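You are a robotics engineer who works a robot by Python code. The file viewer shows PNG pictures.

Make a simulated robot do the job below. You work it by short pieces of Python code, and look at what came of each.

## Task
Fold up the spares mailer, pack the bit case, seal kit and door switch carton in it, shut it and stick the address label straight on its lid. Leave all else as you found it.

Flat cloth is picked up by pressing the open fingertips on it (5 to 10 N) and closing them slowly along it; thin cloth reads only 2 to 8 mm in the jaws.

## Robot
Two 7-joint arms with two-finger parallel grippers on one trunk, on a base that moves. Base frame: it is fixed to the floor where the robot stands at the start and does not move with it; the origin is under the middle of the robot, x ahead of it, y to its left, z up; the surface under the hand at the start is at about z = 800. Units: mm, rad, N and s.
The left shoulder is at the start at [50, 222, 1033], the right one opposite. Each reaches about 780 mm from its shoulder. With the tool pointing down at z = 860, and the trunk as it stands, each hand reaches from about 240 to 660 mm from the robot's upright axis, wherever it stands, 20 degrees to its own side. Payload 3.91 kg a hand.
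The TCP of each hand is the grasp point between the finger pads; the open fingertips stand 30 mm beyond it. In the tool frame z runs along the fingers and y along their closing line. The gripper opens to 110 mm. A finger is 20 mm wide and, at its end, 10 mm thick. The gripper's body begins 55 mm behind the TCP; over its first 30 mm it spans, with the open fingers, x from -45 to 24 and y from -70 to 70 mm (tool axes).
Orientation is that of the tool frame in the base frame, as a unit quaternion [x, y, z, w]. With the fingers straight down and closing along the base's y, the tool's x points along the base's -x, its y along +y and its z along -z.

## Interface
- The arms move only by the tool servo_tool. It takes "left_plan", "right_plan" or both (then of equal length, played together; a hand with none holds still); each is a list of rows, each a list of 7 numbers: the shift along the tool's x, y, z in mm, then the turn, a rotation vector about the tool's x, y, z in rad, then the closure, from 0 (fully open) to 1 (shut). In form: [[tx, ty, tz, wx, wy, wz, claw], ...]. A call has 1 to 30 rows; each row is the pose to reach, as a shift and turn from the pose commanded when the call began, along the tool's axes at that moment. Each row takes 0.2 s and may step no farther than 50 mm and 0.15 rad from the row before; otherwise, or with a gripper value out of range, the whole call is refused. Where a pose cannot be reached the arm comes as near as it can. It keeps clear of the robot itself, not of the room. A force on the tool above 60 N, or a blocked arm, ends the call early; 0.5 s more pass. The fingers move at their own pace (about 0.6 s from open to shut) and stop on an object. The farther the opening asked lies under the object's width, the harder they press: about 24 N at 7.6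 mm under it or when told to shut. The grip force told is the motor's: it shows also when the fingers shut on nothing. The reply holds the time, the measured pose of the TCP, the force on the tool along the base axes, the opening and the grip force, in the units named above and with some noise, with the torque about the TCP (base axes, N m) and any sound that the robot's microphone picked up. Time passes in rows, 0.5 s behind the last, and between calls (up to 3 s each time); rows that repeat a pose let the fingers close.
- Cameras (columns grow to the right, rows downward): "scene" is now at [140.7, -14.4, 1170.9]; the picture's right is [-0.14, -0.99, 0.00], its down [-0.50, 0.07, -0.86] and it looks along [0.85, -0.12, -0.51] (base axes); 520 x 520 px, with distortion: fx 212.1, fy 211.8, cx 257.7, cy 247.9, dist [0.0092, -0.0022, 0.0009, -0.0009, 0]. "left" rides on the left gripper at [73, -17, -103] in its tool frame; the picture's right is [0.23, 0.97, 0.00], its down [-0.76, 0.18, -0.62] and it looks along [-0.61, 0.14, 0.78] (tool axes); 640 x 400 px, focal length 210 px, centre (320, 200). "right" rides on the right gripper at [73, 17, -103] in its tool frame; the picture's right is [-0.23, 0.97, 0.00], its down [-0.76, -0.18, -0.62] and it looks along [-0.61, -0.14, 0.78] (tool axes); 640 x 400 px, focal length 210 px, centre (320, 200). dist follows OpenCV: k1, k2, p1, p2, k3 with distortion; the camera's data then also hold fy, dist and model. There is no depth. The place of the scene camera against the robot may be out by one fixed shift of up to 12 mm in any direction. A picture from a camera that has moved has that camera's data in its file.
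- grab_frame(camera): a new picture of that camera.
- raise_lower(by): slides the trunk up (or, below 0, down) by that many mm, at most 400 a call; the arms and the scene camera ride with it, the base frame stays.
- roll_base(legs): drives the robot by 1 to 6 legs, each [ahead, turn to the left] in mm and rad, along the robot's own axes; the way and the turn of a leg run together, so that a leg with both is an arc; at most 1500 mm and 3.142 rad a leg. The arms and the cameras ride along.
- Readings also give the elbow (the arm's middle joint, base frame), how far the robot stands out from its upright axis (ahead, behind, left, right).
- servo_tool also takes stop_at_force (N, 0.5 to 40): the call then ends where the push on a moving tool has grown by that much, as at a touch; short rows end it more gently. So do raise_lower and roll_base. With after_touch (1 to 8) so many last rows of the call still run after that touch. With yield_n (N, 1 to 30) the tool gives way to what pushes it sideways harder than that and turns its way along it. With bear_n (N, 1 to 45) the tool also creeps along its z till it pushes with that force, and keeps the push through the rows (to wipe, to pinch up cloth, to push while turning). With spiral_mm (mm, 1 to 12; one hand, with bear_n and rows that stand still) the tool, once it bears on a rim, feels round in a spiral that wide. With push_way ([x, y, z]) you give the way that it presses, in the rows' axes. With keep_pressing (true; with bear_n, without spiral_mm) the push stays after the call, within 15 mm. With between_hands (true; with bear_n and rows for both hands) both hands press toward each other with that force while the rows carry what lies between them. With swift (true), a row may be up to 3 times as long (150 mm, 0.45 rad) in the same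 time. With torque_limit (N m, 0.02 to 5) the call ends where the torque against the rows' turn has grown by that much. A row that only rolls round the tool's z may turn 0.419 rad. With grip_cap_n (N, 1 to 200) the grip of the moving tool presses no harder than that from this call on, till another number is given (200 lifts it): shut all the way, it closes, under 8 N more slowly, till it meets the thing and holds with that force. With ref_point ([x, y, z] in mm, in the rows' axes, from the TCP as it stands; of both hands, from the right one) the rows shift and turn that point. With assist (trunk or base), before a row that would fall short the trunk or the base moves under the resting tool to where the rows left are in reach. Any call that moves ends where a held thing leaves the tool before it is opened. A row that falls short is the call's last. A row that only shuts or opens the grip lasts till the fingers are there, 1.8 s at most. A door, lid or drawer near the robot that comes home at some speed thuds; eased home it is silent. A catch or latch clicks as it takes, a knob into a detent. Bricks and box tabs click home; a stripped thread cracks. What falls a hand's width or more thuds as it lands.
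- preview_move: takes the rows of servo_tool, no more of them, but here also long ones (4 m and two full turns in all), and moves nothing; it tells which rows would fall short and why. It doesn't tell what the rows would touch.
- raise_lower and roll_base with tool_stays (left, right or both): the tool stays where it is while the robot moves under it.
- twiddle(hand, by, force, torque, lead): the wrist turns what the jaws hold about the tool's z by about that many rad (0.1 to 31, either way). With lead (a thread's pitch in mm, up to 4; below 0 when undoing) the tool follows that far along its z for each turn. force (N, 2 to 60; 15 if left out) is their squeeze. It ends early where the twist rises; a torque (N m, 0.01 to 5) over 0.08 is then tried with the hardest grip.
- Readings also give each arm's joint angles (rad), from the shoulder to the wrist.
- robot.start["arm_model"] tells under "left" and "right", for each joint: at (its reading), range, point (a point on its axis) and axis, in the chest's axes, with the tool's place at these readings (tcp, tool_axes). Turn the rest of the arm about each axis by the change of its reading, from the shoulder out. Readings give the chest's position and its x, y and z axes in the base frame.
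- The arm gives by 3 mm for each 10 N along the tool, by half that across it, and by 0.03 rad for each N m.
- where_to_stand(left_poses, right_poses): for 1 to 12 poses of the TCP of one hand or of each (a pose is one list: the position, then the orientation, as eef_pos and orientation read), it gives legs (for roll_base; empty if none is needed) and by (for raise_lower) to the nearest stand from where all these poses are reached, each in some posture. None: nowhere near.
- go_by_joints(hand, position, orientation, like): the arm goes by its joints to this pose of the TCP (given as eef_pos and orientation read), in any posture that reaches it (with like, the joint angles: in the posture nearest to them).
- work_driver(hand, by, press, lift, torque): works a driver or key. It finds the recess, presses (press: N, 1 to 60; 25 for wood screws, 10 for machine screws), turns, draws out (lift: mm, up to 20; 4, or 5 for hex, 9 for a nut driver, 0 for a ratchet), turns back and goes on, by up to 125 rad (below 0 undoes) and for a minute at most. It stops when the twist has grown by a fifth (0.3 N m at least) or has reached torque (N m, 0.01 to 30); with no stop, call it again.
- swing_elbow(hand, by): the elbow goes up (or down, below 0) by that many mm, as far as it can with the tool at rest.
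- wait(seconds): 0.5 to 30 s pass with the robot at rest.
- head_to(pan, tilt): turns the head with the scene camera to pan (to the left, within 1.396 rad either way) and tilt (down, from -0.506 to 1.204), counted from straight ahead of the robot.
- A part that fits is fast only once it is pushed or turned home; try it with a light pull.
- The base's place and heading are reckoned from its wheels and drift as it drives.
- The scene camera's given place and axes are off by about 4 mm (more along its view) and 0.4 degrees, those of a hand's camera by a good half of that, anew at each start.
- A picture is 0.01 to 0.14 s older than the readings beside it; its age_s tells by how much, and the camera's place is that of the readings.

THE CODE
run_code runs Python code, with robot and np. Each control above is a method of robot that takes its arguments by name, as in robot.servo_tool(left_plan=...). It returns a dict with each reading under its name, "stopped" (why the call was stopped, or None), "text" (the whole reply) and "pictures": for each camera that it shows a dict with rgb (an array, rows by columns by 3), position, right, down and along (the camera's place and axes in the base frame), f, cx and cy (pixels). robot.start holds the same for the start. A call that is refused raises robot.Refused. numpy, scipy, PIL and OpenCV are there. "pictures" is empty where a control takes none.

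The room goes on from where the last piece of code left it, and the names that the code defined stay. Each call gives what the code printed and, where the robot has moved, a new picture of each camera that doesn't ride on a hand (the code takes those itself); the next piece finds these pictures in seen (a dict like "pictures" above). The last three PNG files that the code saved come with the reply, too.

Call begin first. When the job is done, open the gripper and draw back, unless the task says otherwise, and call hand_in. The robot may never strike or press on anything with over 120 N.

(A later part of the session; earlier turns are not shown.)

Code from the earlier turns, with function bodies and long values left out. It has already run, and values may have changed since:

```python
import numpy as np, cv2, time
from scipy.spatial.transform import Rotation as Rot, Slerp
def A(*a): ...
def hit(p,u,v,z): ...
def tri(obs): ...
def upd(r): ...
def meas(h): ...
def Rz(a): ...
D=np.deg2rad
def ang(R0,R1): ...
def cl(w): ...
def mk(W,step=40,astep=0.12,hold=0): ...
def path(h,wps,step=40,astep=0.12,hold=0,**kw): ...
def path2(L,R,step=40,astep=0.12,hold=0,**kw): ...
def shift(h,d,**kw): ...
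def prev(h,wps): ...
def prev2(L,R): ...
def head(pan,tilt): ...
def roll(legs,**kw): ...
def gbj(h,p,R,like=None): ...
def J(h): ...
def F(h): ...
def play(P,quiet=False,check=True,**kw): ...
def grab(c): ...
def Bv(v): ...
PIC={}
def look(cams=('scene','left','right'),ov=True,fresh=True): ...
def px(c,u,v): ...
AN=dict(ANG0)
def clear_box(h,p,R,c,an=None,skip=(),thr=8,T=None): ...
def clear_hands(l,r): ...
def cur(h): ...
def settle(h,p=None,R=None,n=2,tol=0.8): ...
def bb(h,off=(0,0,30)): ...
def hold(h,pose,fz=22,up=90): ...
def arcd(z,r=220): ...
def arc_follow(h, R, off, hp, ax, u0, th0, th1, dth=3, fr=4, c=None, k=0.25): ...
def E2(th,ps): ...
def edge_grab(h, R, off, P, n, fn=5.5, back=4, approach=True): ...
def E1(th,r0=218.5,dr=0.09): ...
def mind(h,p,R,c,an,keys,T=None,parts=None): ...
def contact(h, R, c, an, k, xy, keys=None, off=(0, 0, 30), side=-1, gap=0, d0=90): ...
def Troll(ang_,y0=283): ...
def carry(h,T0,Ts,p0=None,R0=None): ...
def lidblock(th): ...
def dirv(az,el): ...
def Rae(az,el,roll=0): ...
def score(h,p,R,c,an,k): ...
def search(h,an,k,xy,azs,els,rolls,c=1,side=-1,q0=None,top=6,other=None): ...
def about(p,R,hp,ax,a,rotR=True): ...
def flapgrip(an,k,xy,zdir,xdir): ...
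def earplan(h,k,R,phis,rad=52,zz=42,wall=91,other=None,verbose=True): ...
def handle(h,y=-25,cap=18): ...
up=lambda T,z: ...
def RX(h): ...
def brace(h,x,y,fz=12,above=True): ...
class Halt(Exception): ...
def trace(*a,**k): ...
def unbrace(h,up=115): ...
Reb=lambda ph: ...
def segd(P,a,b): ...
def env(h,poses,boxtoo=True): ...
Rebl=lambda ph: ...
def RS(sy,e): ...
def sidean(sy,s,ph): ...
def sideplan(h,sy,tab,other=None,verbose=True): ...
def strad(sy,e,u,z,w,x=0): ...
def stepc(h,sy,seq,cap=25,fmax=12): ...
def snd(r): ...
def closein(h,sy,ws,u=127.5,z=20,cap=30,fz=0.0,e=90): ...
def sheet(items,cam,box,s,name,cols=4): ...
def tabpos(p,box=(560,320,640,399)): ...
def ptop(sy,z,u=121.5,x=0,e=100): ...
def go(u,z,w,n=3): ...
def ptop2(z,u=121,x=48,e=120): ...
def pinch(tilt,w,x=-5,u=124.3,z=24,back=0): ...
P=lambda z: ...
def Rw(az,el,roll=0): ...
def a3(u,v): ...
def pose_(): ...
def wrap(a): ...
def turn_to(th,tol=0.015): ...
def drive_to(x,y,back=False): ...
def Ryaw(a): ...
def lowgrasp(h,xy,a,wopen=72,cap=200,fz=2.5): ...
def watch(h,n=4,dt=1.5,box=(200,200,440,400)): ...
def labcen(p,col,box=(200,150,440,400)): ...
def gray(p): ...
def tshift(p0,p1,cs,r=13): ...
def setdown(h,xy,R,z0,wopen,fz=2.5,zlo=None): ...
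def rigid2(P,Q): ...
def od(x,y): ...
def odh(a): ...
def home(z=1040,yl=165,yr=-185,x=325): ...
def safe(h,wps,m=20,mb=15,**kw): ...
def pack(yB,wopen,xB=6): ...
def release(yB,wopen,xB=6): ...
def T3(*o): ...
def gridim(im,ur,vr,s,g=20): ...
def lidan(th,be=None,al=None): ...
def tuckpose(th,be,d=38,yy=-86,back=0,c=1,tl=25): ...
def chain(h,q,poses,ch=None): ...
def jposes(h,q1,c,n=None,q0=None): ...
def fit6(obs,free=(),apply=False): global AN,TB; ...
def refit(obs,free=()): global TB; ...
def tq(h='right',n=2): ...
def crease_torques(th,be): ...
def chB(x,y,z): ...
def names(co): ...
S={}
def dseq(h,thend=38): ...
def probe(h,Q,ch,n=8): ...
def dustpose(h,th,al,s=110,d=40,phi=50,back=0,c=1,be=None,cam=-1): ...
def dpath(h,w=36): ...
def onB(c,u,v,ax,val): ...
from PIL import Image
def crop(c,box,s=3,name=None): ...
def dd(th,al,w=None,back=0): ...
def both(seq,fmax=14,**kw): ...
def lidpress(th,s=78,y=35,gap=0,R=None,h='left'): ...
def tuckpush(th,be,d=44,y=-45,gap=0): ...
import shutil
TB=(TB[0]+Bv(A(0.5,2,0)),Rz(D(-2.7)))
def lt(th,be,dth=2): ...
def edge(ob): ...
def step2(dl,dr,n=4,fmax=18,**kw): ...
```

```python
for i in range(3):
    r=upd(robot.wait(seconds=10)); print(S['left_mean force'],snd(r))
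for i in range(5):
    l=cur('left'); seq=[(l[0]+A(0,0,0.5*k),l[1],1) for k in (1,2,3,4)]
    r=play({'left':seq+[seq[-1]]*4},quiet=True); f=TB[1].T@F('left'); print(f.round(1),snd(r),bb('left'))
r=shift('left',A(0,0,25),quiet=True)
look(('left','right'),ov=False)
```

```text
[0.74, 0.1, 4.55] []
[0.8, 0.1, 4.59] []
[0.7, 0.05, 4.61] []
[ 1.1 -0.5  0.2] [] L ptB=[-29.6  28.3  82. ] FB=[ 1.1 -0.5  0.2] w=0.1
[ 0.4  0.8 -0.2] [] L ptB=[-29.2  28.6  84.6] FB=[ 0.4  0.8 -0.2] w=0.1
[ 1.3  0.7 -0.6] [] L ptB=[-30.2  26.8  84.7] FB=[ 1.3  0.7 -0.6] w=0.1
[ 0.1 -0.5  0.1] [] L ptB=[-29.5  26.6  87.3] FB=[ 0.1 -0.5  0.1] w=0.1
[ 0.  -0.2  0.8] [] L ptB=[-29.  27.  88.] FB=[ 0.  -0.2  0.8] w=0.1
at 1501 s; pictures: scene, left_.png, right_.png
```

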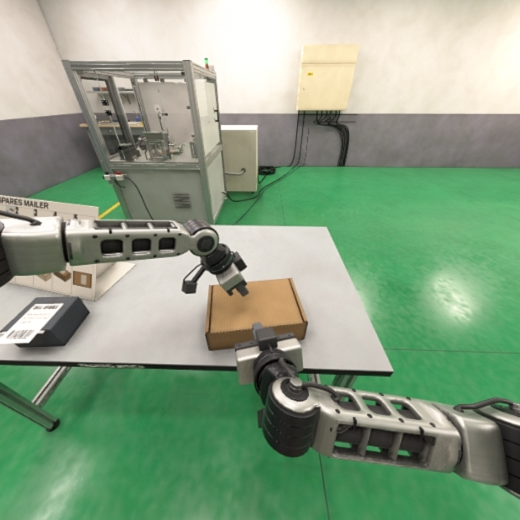

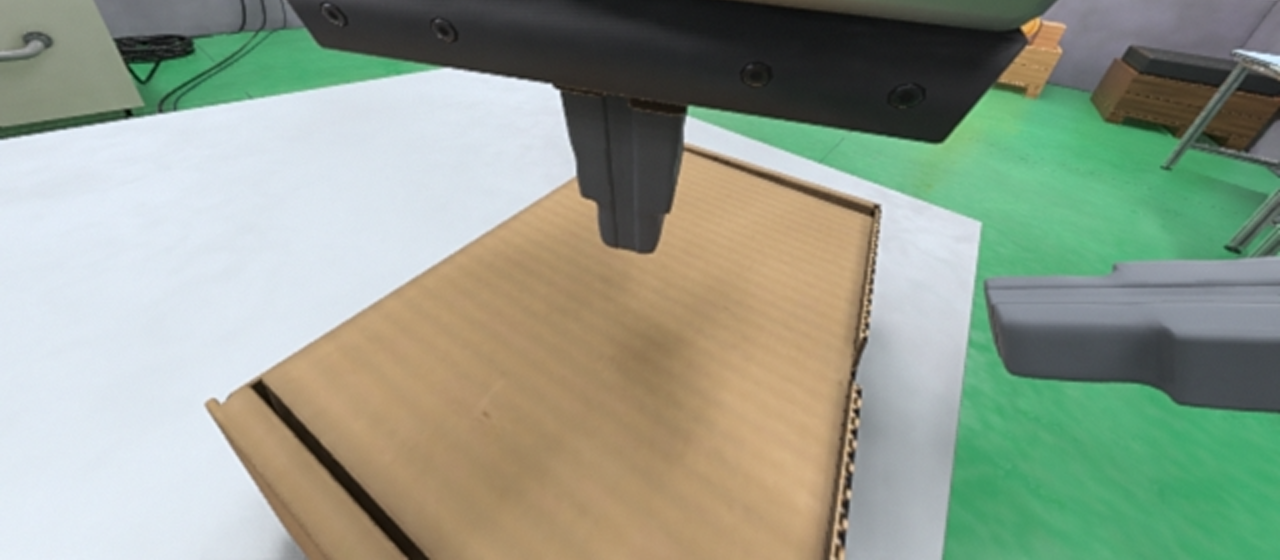

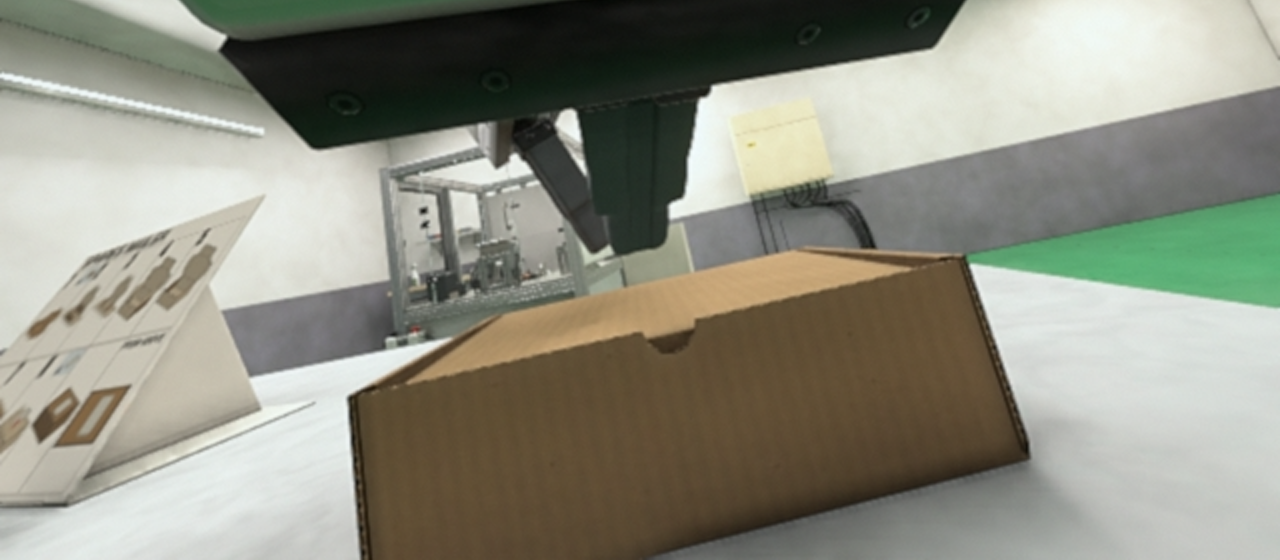

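```python
def rel(x,y,z):
    P=pose_(); return A(P[0],P[1],0)+Rz(P[2])@A(x,y,0)+A(0,0,z)
def Rrel(az,el,roll=180): return Rz(pose_()[2])@Rw(az,el,roll)
shift('left',A(0,0,110),quiet=True); shift('right',A(-20,-40,110),quiet=True)
wl=[(rel(380,170,1090),Rrel(-15,75),cl(40))]; wr=[(rel(380,-170,1090),Rrel(15,75),cl(40))]
print(prev2(wl,wr))
r=path2(wl,wr,quiet=True); print(r['stopped'],J('left').round(2),J('right').round(2),S['stands out'])
look(('scene','left','right'),ov=False)
```

```text
every row is in reach
None [ 2.05  0.94 -1.9   2.26  1.59 -1.3   1.04] [ 1.16  0.81 -0.89  2.23  1.33 -1.89  0.96] [414.0, 293.0, 517.0, 498.0]
at 1506 s; pictures: scene, scene_.png, left_.png, right_.png
```

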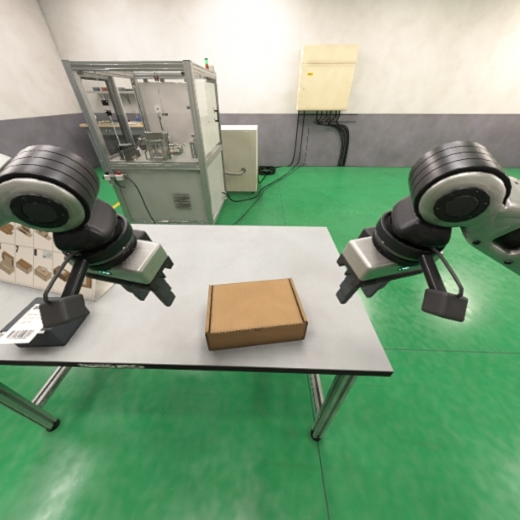

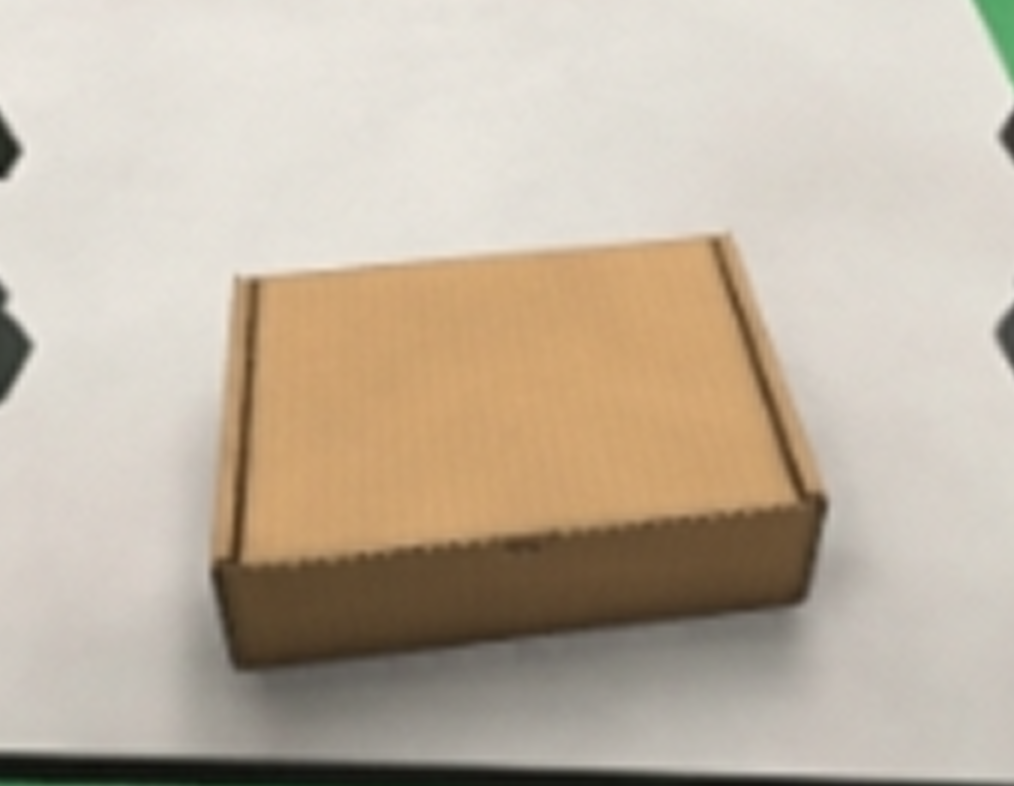

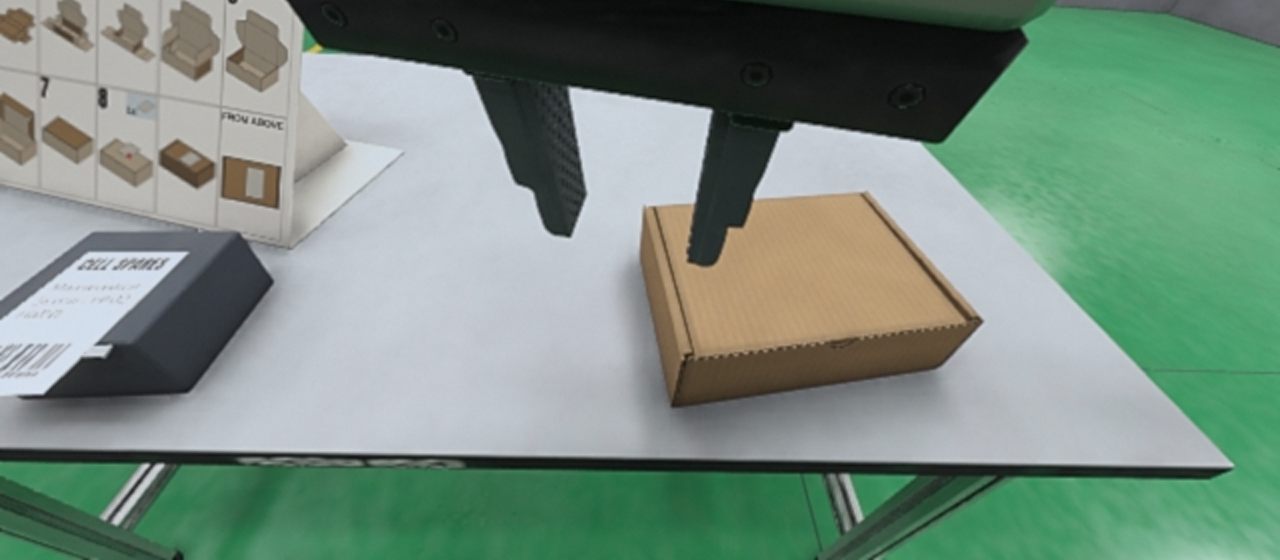

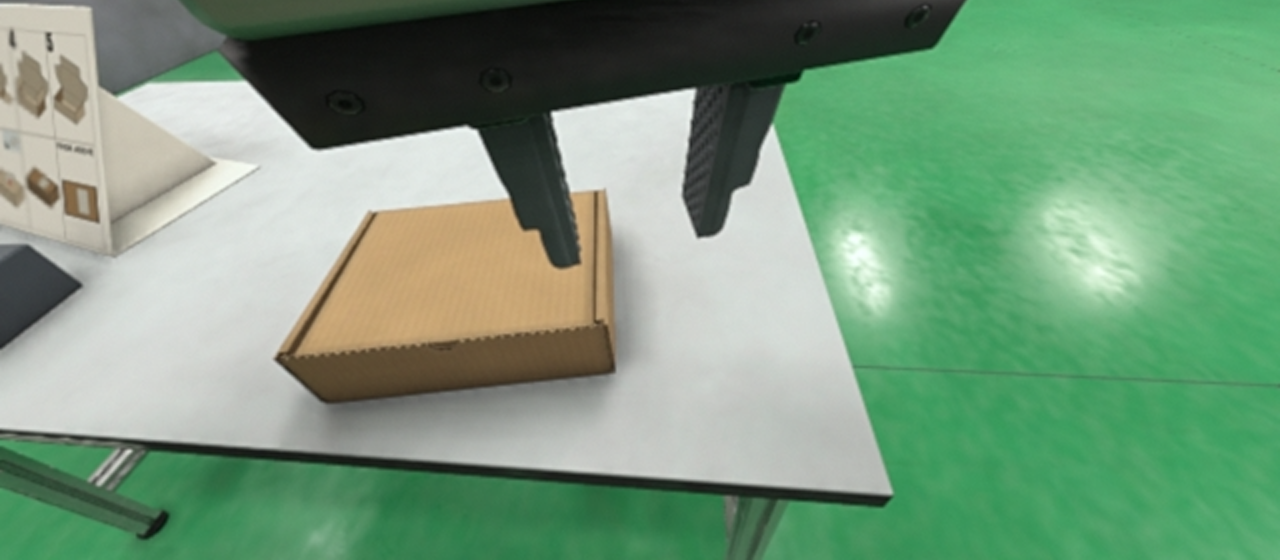

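```python
AN.update(lidan(-2.5,87,88))
obs=[('left',672,406,'B',(-81.5,127,0)),('left',938,367,'B',(-81.5,-127,0)),('left',683,355,'B',(-81.5,128,79)),('left',983,320,'B',(-81.5,-128,79)),('left',644,207,'B',(81.5,128,79)),('left',867,192,'B',(81.5,-128,79)),
('right',326,402,'B',(-81.5,127,0)),('right',615,372,'B',(-81.5,-127,0)),('right',276,358,'B',(-81.5,128,79)),('right',610,322,'B',(-81.5,-128,79)),('right',369,212,'B',(81.5,128,79)),('right',605,190,'B',(81.5,-128,79))]
refit(obs,())
drive_to(15,-265); turn_to(D(-2.2)); print(pose_())
head(0.15,0.62)
look(('left','right'),ov=False)
```

```text
d [-30.3   2.4  -3.8] yaw 6.8 pitch 1.2 {} res [1.8 2.2 1.3 1.5 2.2 1.5 2.6 2.3 1.6 0.9 1.2 2.2]
[ 540.2 -667.6  800.4] 4.81
 None [8.5, -649.6, 1.556]
 None [10.0, -266.5, 1.562]
 None [12.0, -268.7, -0.002]
 None [6.4, -263.1, -0.043]
[   6.4   -263.1     -0.043]
at 1519 s; pictures: scene, left_.png, right_.png
```

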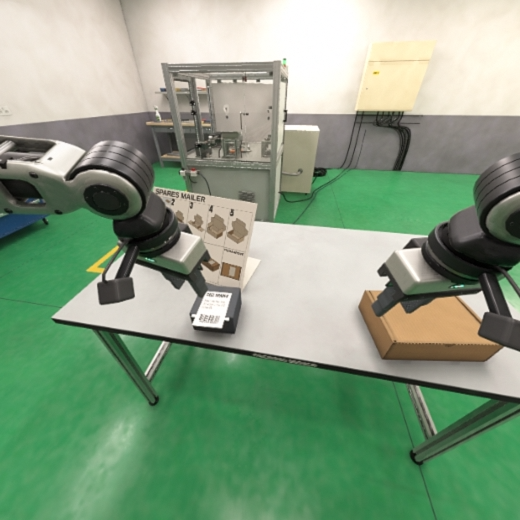

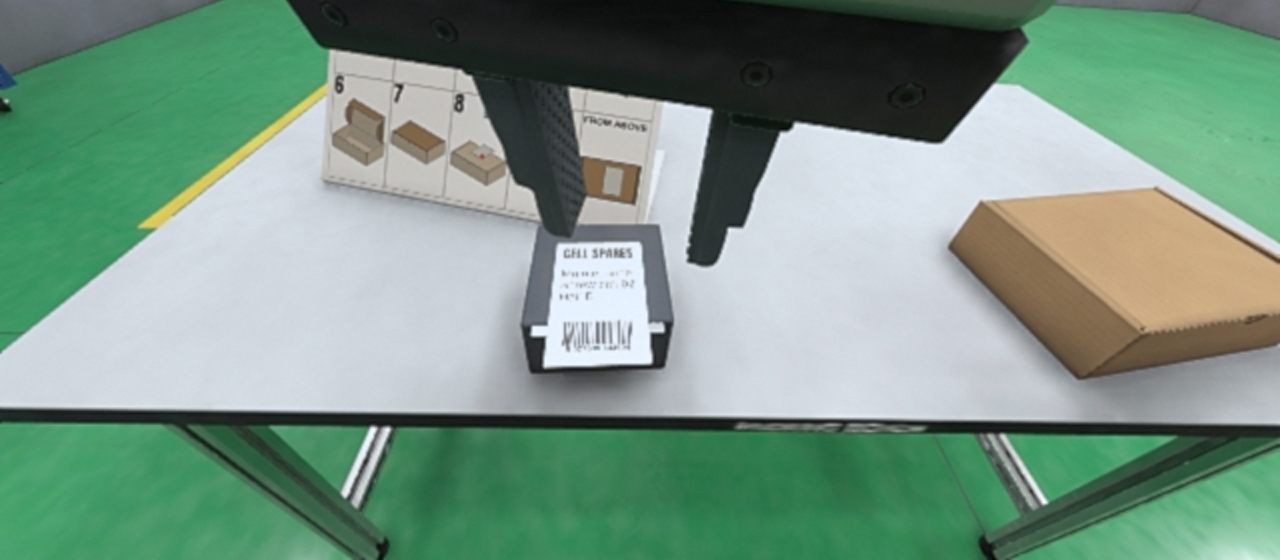

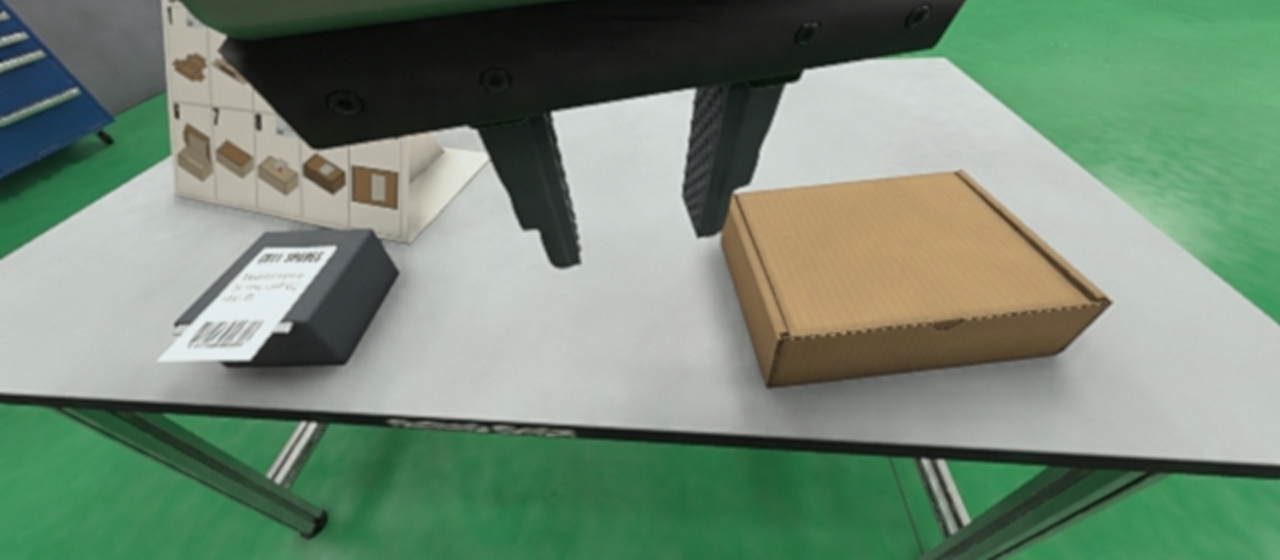

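```python
pts={'lab far L':((555,243),(261,248)),'lab far R':((641,242),(336,245)),'lab near L':((543,367),(158,361)),'lab near R':((652,363),(251,359)),
'disp top far L':((540,226),(264,232)),'disp top far R':((659,225),(371,229)),'disp bot near R':((665,368),(345,364)),'plate R':((664,333),(289,332)),'card BL':((322,181),(175,195)),'card BR':((645,224),(408,241))}
LP={}
for k,(a,b) in pts.items():
    o=tri([px('left',*a),px('right',*b)]); LP[k]=o; print(k,o)
```

```text
lab far L (array([561.704, -61.881, 876.638]), [1.2, 1.2])
lab far R (array([ 560.78 , -140.203,  877.656]), [1.4, 1.4])
lab near L (array([448.862, -62.517, 874.825]), [0.8, 0.8])
lab near R (array([ 448.475, -138.783,  874.796]), [1.0, 1.0])
disp top far L (array([585.476, -45.86 , 874.756]), [1.4, 1.4])
disp top far R (array([ 585.84 , -160.397,  873.43 ]), [0.9, 0.9])
disp bot near R (array([ 480.463, -159.791,  803.741]), [1.0, 1.0])
plate R (array([ 472.547, -150.851,  871.909]), [0.8, 0.8])
card BL (array([735.305, 244.61 , 807.481]), [2.3, 2.3])
card BR (array([ 632.315, -155.502,  816.311]), [7.3, 7.3])
at 1519 s; pictures: none, as the robot has not moved
```

```python
Rv=Rw(-22,55,180)
pv=A(575,-95,925)-Rv[:,2]*30
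wl=[(A(470,-80,1030),Rv,0),(pv,Rv,0)]
print(prev('left',wl))
r=path('left',wl,quiet=True,stop_at_force=None) if False else path('left',wl,quiet=True)
settle('left')
look(('left',),ov=False)
PCARD=PIC['left']
```

```text
every row is in reach
at 1523 s; pictures: scene, left_.png
```

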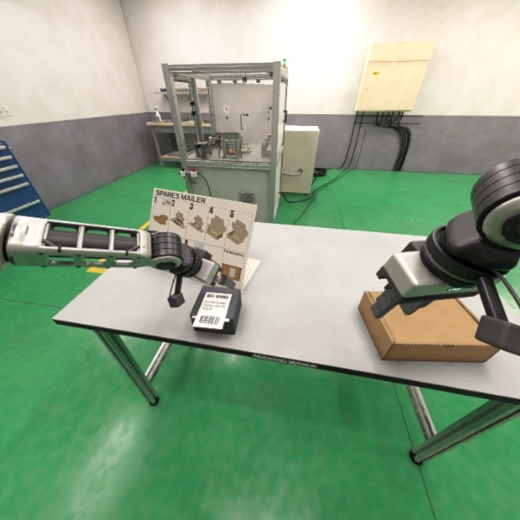

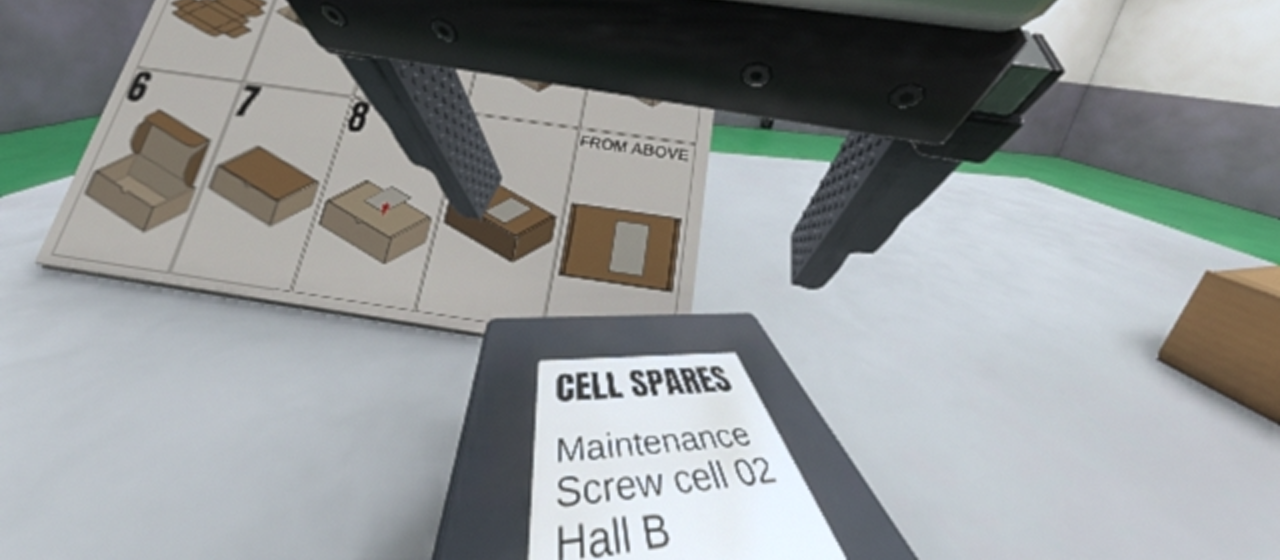

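```python
import cv2
def disp(pic,s=2):
    im=Image.fromarray(pic['rgb']).rotate(180); return im
imgs=[np.asarray(grab('left')['rgb'],float) for i in range(5)]
avg=np.mean(imgs,0).astype(np.uint8)
im=Image.fromarray(avg).rotate(180)
def cropd(im,box,s):
    x0,y0,x1,y1=box
    return im.resize((int((x1-x0)*s),int((y1-y0)*s)),Image.LANCZOS,box=(x0/2,(y0+240)/2,x1/2,(y1+240)/2))
cropd(im,(540,185,700,305),8).save('c1.png'); cropd(im,(300,150,570,280),5).save('c2.png')
```

```text
at 1523 s; pictures: c1.png, c2.png
```

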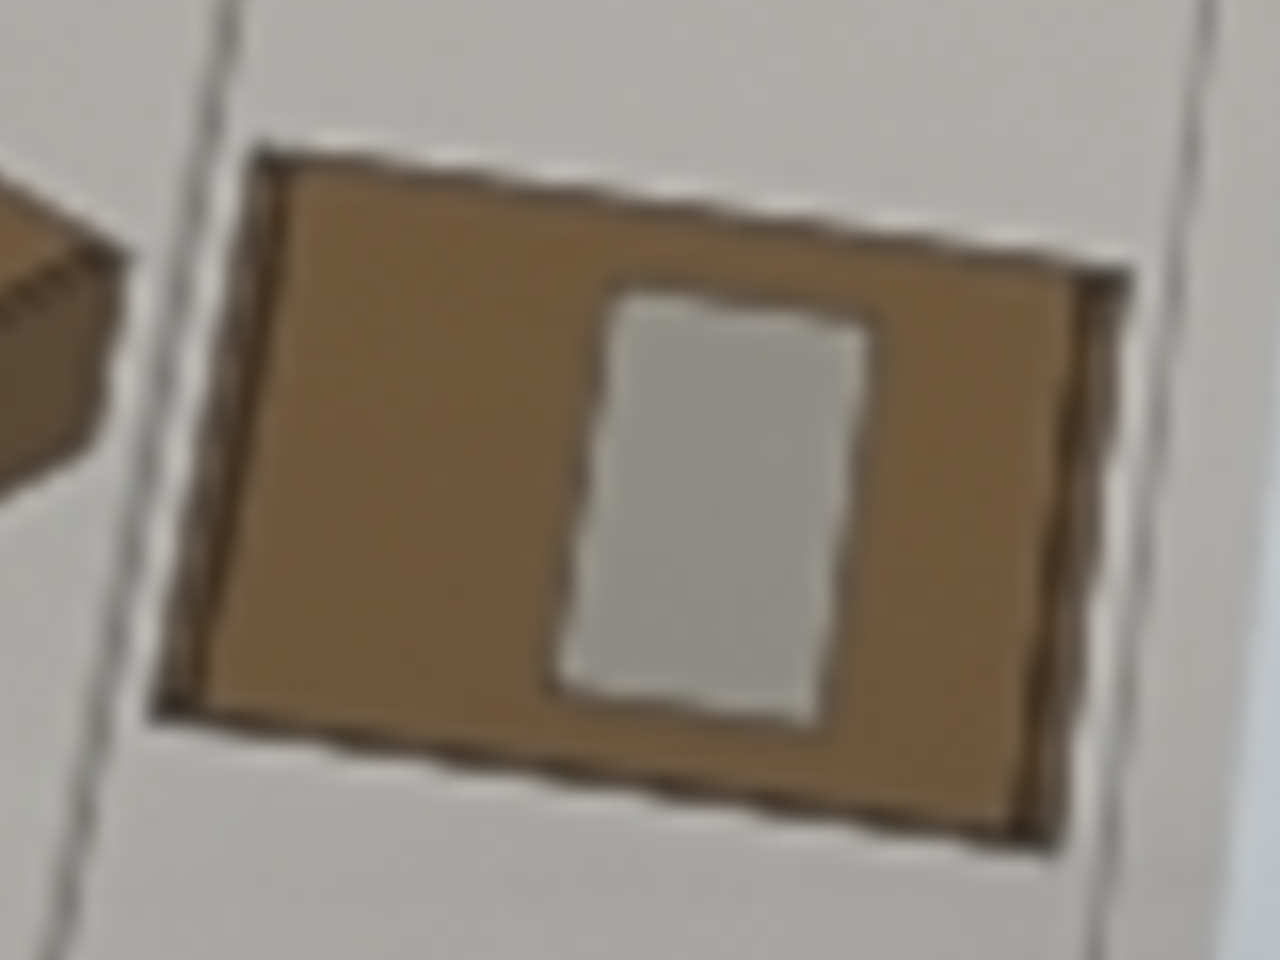

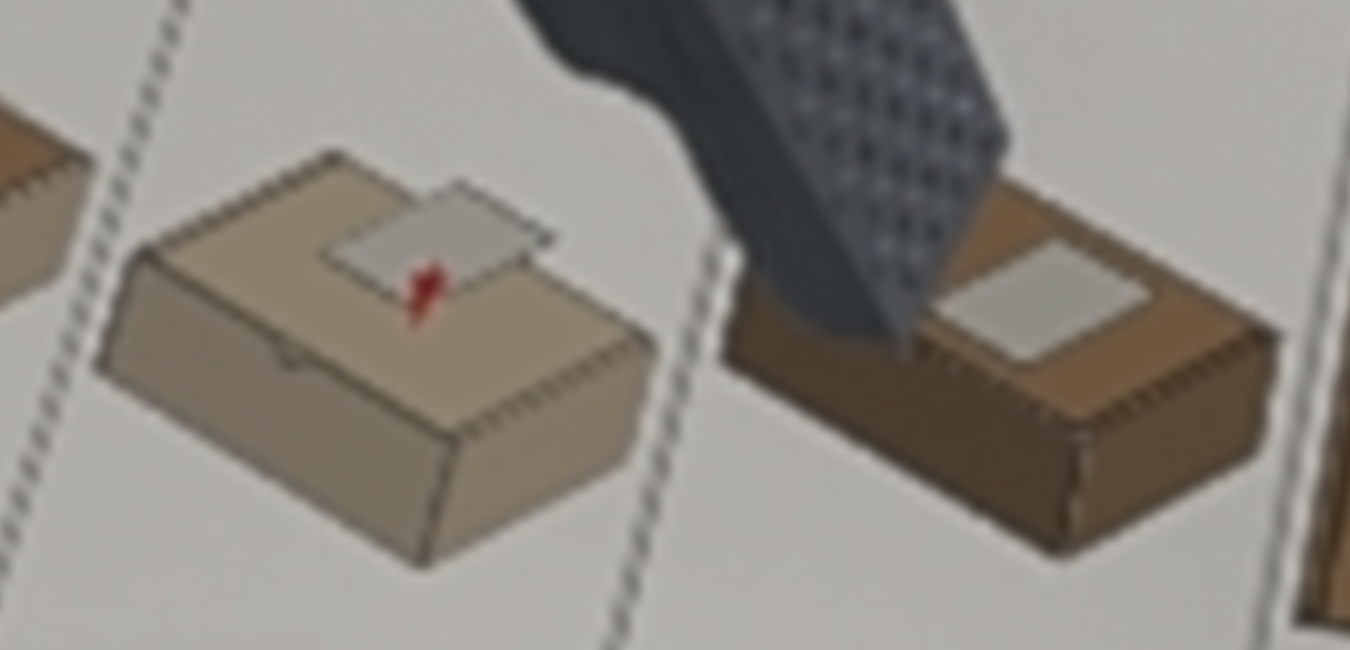

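```python
Hh=cv2.getPerspectiveTransform(np.float32([(255,150),(1127,273),(1057,852),(155,715)]),np.float32([(80.5,127.5),(80.5,-127.5),(-80.5,-127.5),(-80.5,127.5)]))
q=cv2.perspectiveTransform(np.float32([[(610,283),(877,320),(824,736),(547,692)]]),Hh)[0]; print(q.round(1),q.mean(0))
Rv2=Rw(-13,72,180)
r=path('left',[(A(500,-92,990),Rv,cl(80)),(A(490,-105,925)-Rv2[:,2]*30,Rv2,cl(100))],quiet=True); settle('left')
Rv3=Rw(70,48,180)
wr=[(A(430,-260,1000),Rw(40,60,180),cl(100)),(A(470,-190,915)-Rv3[:,2]*30,Rv3,cl(100))]
print(clear_hands(cur('left'),wr[1]),env('right',mk({'right':wr},step=20,astep=0.1)['right']),[clear_box('right',*x,thr=40) for x in wr],prev('right',wr))
look(('left',),ov=False)
```

```text
[[ 56.9  19. ]
 [ 57.2 -58.4]
 [-59.1 -59.4]
 [-58.4  19.1]] [ -0.846 -19.919]
(32.3, 'body/body') ((39, 16, 'hand'), (182, 16, 'forearm-box')) [{}, {}] every row is in reach
at 1526 s; pictures: scene, left_.png
```

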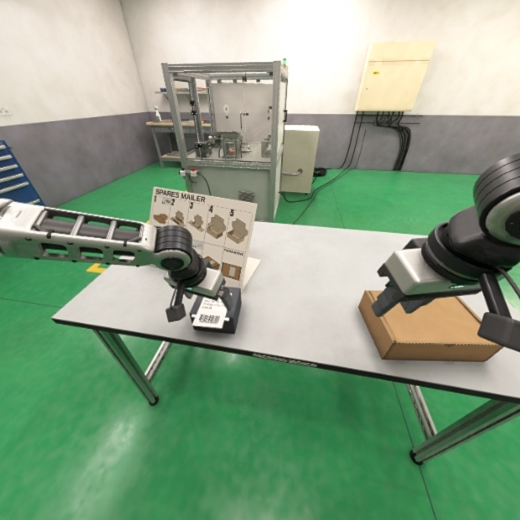

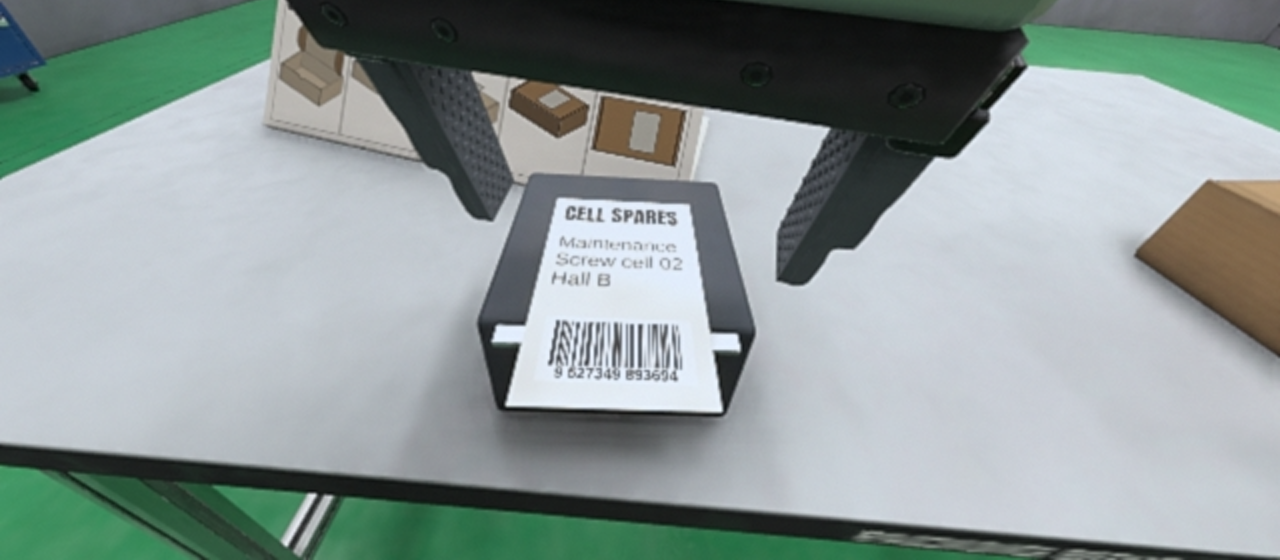

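```python
PTOP=PIC['left']; topobs={k:px('left',*v) for k,v in dict(FL=(555,197),FR=(691,202),NL=(505,406),NR=(723,412),PL=(492,337),PR=(741,348)).items()}
def Rlab(yaw,pitch):
    z=A(np.cos(yaw)*np.cos(D(pitch)),np.sin(yaw)*np.cos(D(pitch)),-np.sin(D(pitch))); x=A(np.sin(yaw),-np.cos(yaw),0)
    return np.c_[x,np.cross(z,x),z]
RG=Rlab(0,5)
wl=[(A(420,-100,1000),Rv2,cl(60)),(A(385,-100,940),Rw(0,35,180)@Rz(D(45))  ,cl(36)),(A(420,-100.8,879)-RG[:,2]*30,RG,cl(30))]
print(RG.round(2),[round(ang(wl[i][1],wl[i+1][1]),2) for i in range(2)], ang(Rw(0,35,180)@Rz(D(-45)),RG))
```

```text
[[ 0.   -0.09  1.  ]
 [-1.   -0.    0.  ]
 [ 0.   -1.   -0.09]] [np.float64(0.88), np.float64(2.38)] 0.9363243808091234
at 1526 s; pictures: none, as the robot has not moved
```

```python
wl=[(A(440,-100,1000),Rv2,cl(60)),(A(400,-100,950),Rw(0,35,180)@Rz(D(-45)),cl(36)),(A(420,-100.8,878)-RG[:,2]*30,RG,cl(30))]
print(prev('left',wl)); Pp=mk({'left':wl},step=20,astep=0.1)['left']; print(env('left',Pp))
```

```text
left hand would fall short: row 3 (row 3: the arm would meet the robot's body; short by 7.0 mm and 0.087 rad; another posture of the arm reaches the last pose; with assist the robot looks for a place from which the rows are in reach)
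((28, 25, 'hand'), (464, 25, 'forearm-box'))
at 1526 s; pictures: scene
```

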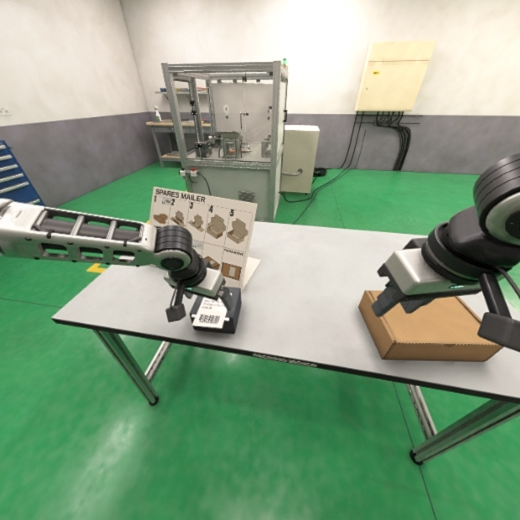

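```python
r=path('left',[wl[0]],quiet=True)
roll([[-80,0]])
wl=wl[1:]
print(prev('left',wl+[(A(466,-100.8,875)-RG[:,2]*30,RG,cl(30)),(A(400,-100.8,930)-RG[:,2]*30,RG,cl(30))]))
```

```text
None [-67.6, -262.5, -0.037]
every row is in reach
at 1528 s; pictures: scene
```

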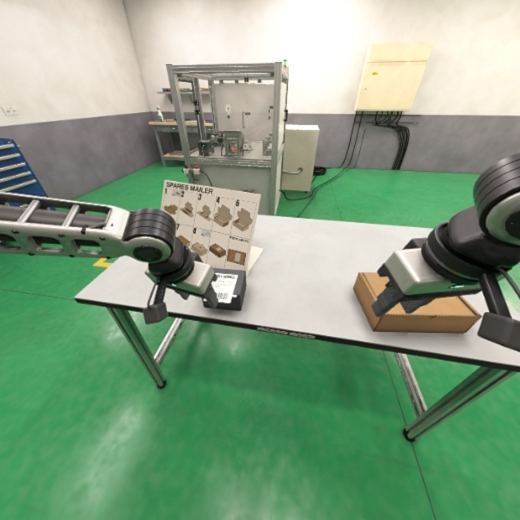

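```python
wl[-1]=(A(415,-100.8,878)-RG[:,2]*30,RG,cl(30))
r=path('left',wl,quiet=True); print(r['stopped']); settle('left'); print(J('left').round(2))
Rv3=Rw(62,55,180)
wr=[(A(400,-290,1020),Rw(40,62,180),cl(100)),(A(455,-200,925)-Rv3[:,2]*30,Rv3,cl(100))]
print(clear_hands(cur('left'),wr[1]),prev('right',wr))
r=path('right',wr,quiet=True); settle('right')
look(('left','right'),ov=False)
```

```text
None
[-0.31  0.05 -0.2   1.83 -1.45 -0.25  3.01]
(58.8, 'fin-/tip+') every row is in reach
at 1538 s; pictures: scene, left_.png, right_.png
```

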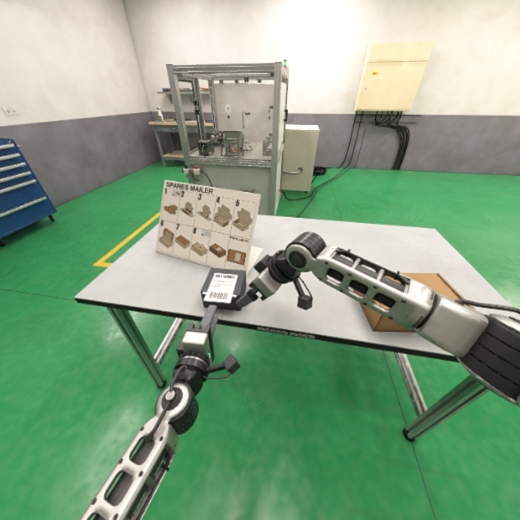

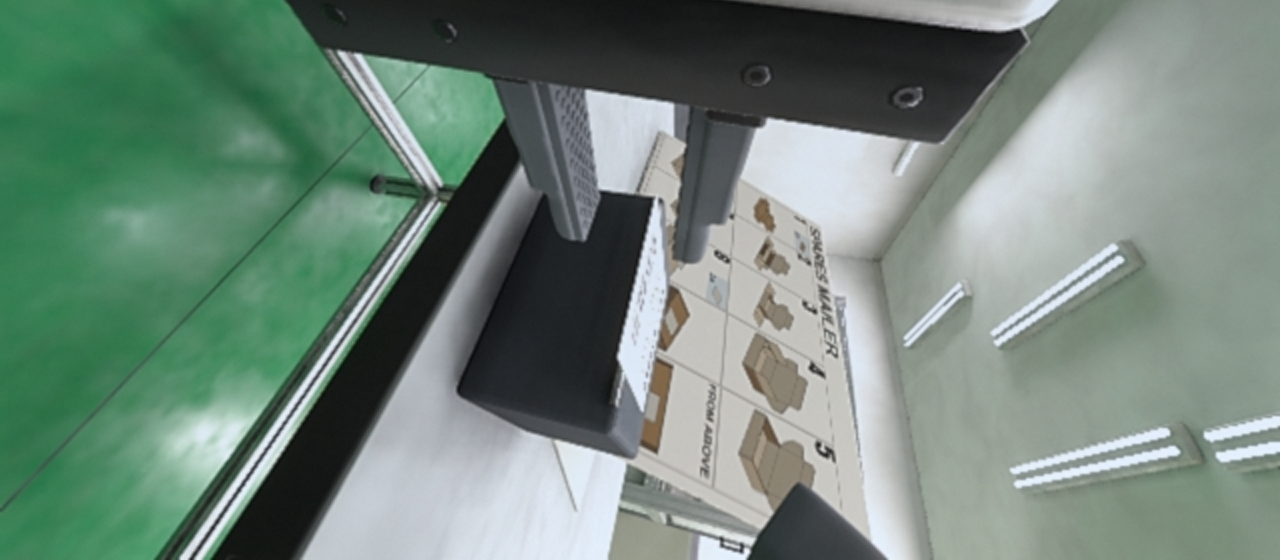

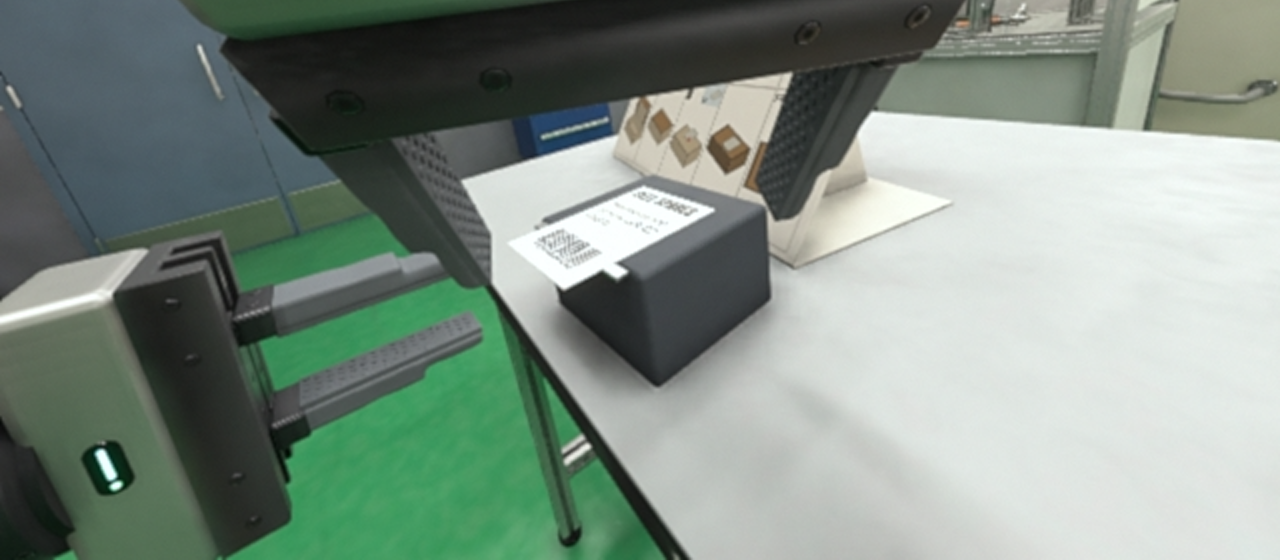

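```python
ob={'NL':[('left',657,198),('right',508,243)],'NR':[('left',617,357),('right',564,290)],'FR':[('left',641,410),('right',715,210)],'FL':[('right',642,184)],'PR':[('left',617,403),('right',617,279)]}
for k,o in ob.items():
    oo=[px(*x) for x in o]
    print(k,tri(oo) if len(oo)>1 else None,tri(oo+[topobs[k]]))
q=J('left').copy(); q[4]+=np.pi; q[5]*=-1; q[6]-=np.pi
Pp=jposes('left',q,cl(30),n=10); print([np.round(x[0]+x[1][:,2]*30).tolist() for x in Pp],min(clear_hands(x,cur('right'))[0] for x in Pp))
```

```text
NL (array([449.224, -67.683, 876.377]), [0.4, 0.4]) (array([450.156, -64.705, 875.471]), [2.0, 0.8, 2.1])
NR (array([ 449.085, -139.975,  874.963]), [0.9, 0.9]) (array([ 449.154, -139.569,  874.716]), [1.0, 0.9, 0.5])
FR (array([ 563.107, -139.656,  874.857]), [1.0, 1.0]) (array([ 562.685, -140.483,  875.527]), [1.3, 1.2, 1.3])
FL None (array([563.543, -63.29 , 875.673]), [0.6, 0.6])
PR (array([ 473.519, -151.484,  874.279]), [1.5, 1.5]) (array([ 473.749, -151.358,  874.229]), [1.4, 1.5, 0.1])
[[414.0, -117.0, 867.0], [411.0, -133.0, 863.0], [410.0, -146.0, 867.0], [409.0, -154.0, 875.0], [409.0, -156.0, 886.0], [411.0, -152.0, 895.0], [413.0, -142.0, 901.0], [415.0, -128.0, 901.0], [416.0, -114.0, 893.0], [415.0, -103.0, 879.0]] 10.8
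at 1538 s; pictures: none, as the robot has not moved
```

```python
rv=cur('right'); lv=cur('left')
shift('right',A(0,-60,50),quiet=True); shift('left',A(-20,0,15),quiet=True)
q=J('left').copy(); q[4]+=np.pi; q[5]*=-1; q[6]-=np.pi
p,R,c=cur('left'); r=gbj('left',p,R,like=q.tolist())
path('left',[lv],quiet=True); path('right',[rv],quiet=True); settle('left'); print(J('left').round(2))
```

```text
None
L p=[ 365.5 -100.5  894.9] err=[ 0.4  0.3 -0.7] aerr=0.001 F=[0.0, 0.6, -0.6] T=[-0.01, -0.01, -0.05] w=30.1 g=0.0 [-0.374, 0.066, -0.216, 1.934, 1.831, 0.272, -0.265]
[-0.31  0.02 -0.19  1.83  1.73  0.23 -0.17]
at 1547 s; pictures: scene
```

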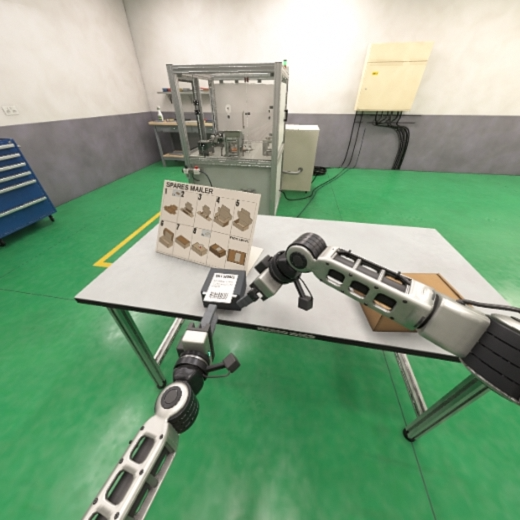

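```python
RG=Rlab(D(-0.2),1)
def lab(x,z,w=None,R=None,y=-101.7):
    R=RG if R is None else R
    return (A(x,y,z)-R[:,2]*30,R,1 if w is None else cl(w))
r=path('left',[lab(430,875.3,22)],quiet=True,step=15); settle('left')
r=path('left',[lab(466,875.3,22)],quiet=True,step=8,stop_at_force=3); print(r['stopped']); settle('left',tol=0.5)
m=meas('left'); print((m[0]+m[1][:,2]*30).round(1),F('left'))
look(('left','right'),ov=False)
```

```text
None
[464.8 -99.6 873.4] [ 0.   0.5 -0.8]
at 1552 s; pictures: scene, left_.png, right_.png
```

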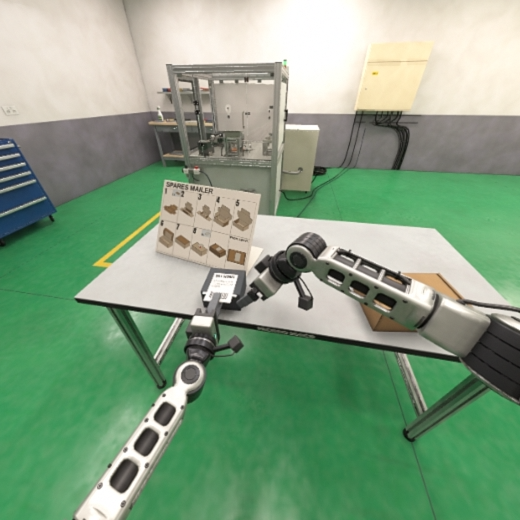

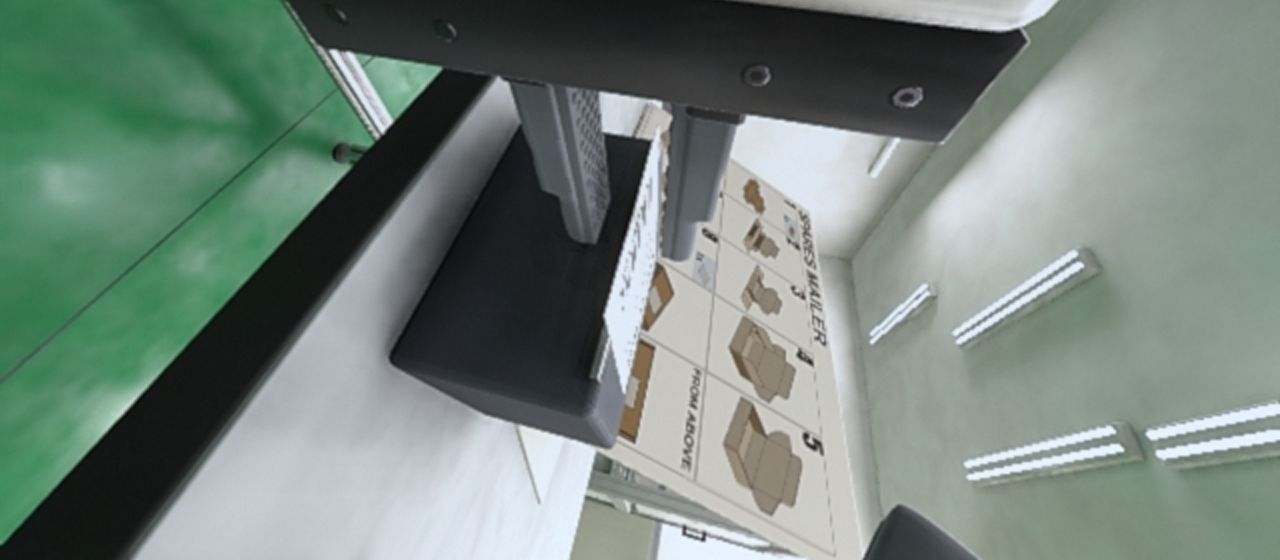

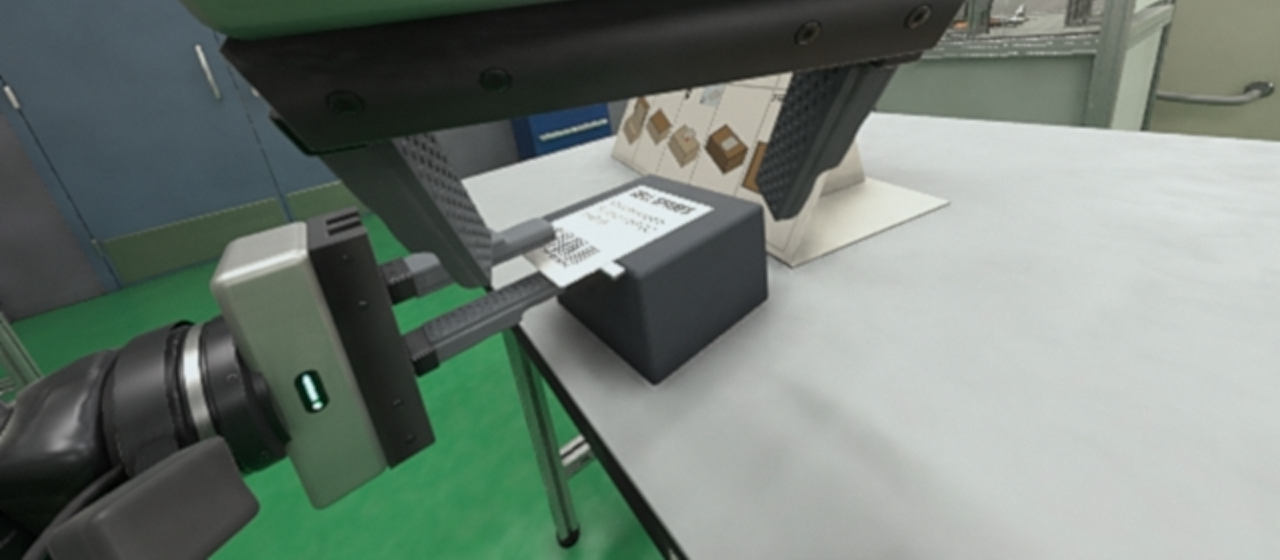

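```python
def onW(c,u,v,ax,val):
    pic,uu,vv=px(c,u,v); o=pic['position']; P0=hit(pic,uu,vv,o[2]-100); d=P0-o
    return (o+d*(val-o[ax])/d[ax]).round(1)
print(onW('left',657,130,0,449.3),onW('left',604,317,0,449.3))
def trim(h,pose,n=3,tol=0.7):
    for i in range(n):
        ms=[]
        for k in range(2):
            upd(robot.wait(seconds=0.5)); ms.append(meas(h))
        p=np.mean([m[0] for m in ms],0); R=Rot.from_matrix([m[1] for m in ms]).mean().as_matrix()
        e=pose[0]-p; w=Rot.from_matrix(pose[1]@R.T).as_rotvec()
        if np.linalg.norm(e)<tol and np.linalg.norm(w)<0.006: break
        c=cur(h); play({h:[(c[0]+0.8*e,Rot.from_rotvec(0.8*w).as_matrix()@c[1],c[2])]*3},quiet=True)
    print('trim',e.round(1),np.rad2deg(w).round(2))
trim('left',lab(466,875.3,22))
c=cur('left')
r=play({'left':[(c[0],c[1],cl(w)) for w in (16,10,6,6,3,3)]+[(c[0],c[1],1)]*5})
look(('left','right'),ov=False)
```

```text
[449.3 -69.8 876.2] [ 449.3 -140.7  875.9]
trim [-0.8  0.6  0.1] [-0.4  -0.09 -0.37]
L p=[ 436.9 -102.   876.3] err=[-0.4  0.4  0. ] aerr=0.005 F=[0.3, -0.1, 0.8] T=[0.05, -0.06, -0.01] w=0.0 g=22.2
at 1561 s; pictures: scene, left_.png, right_.png
```

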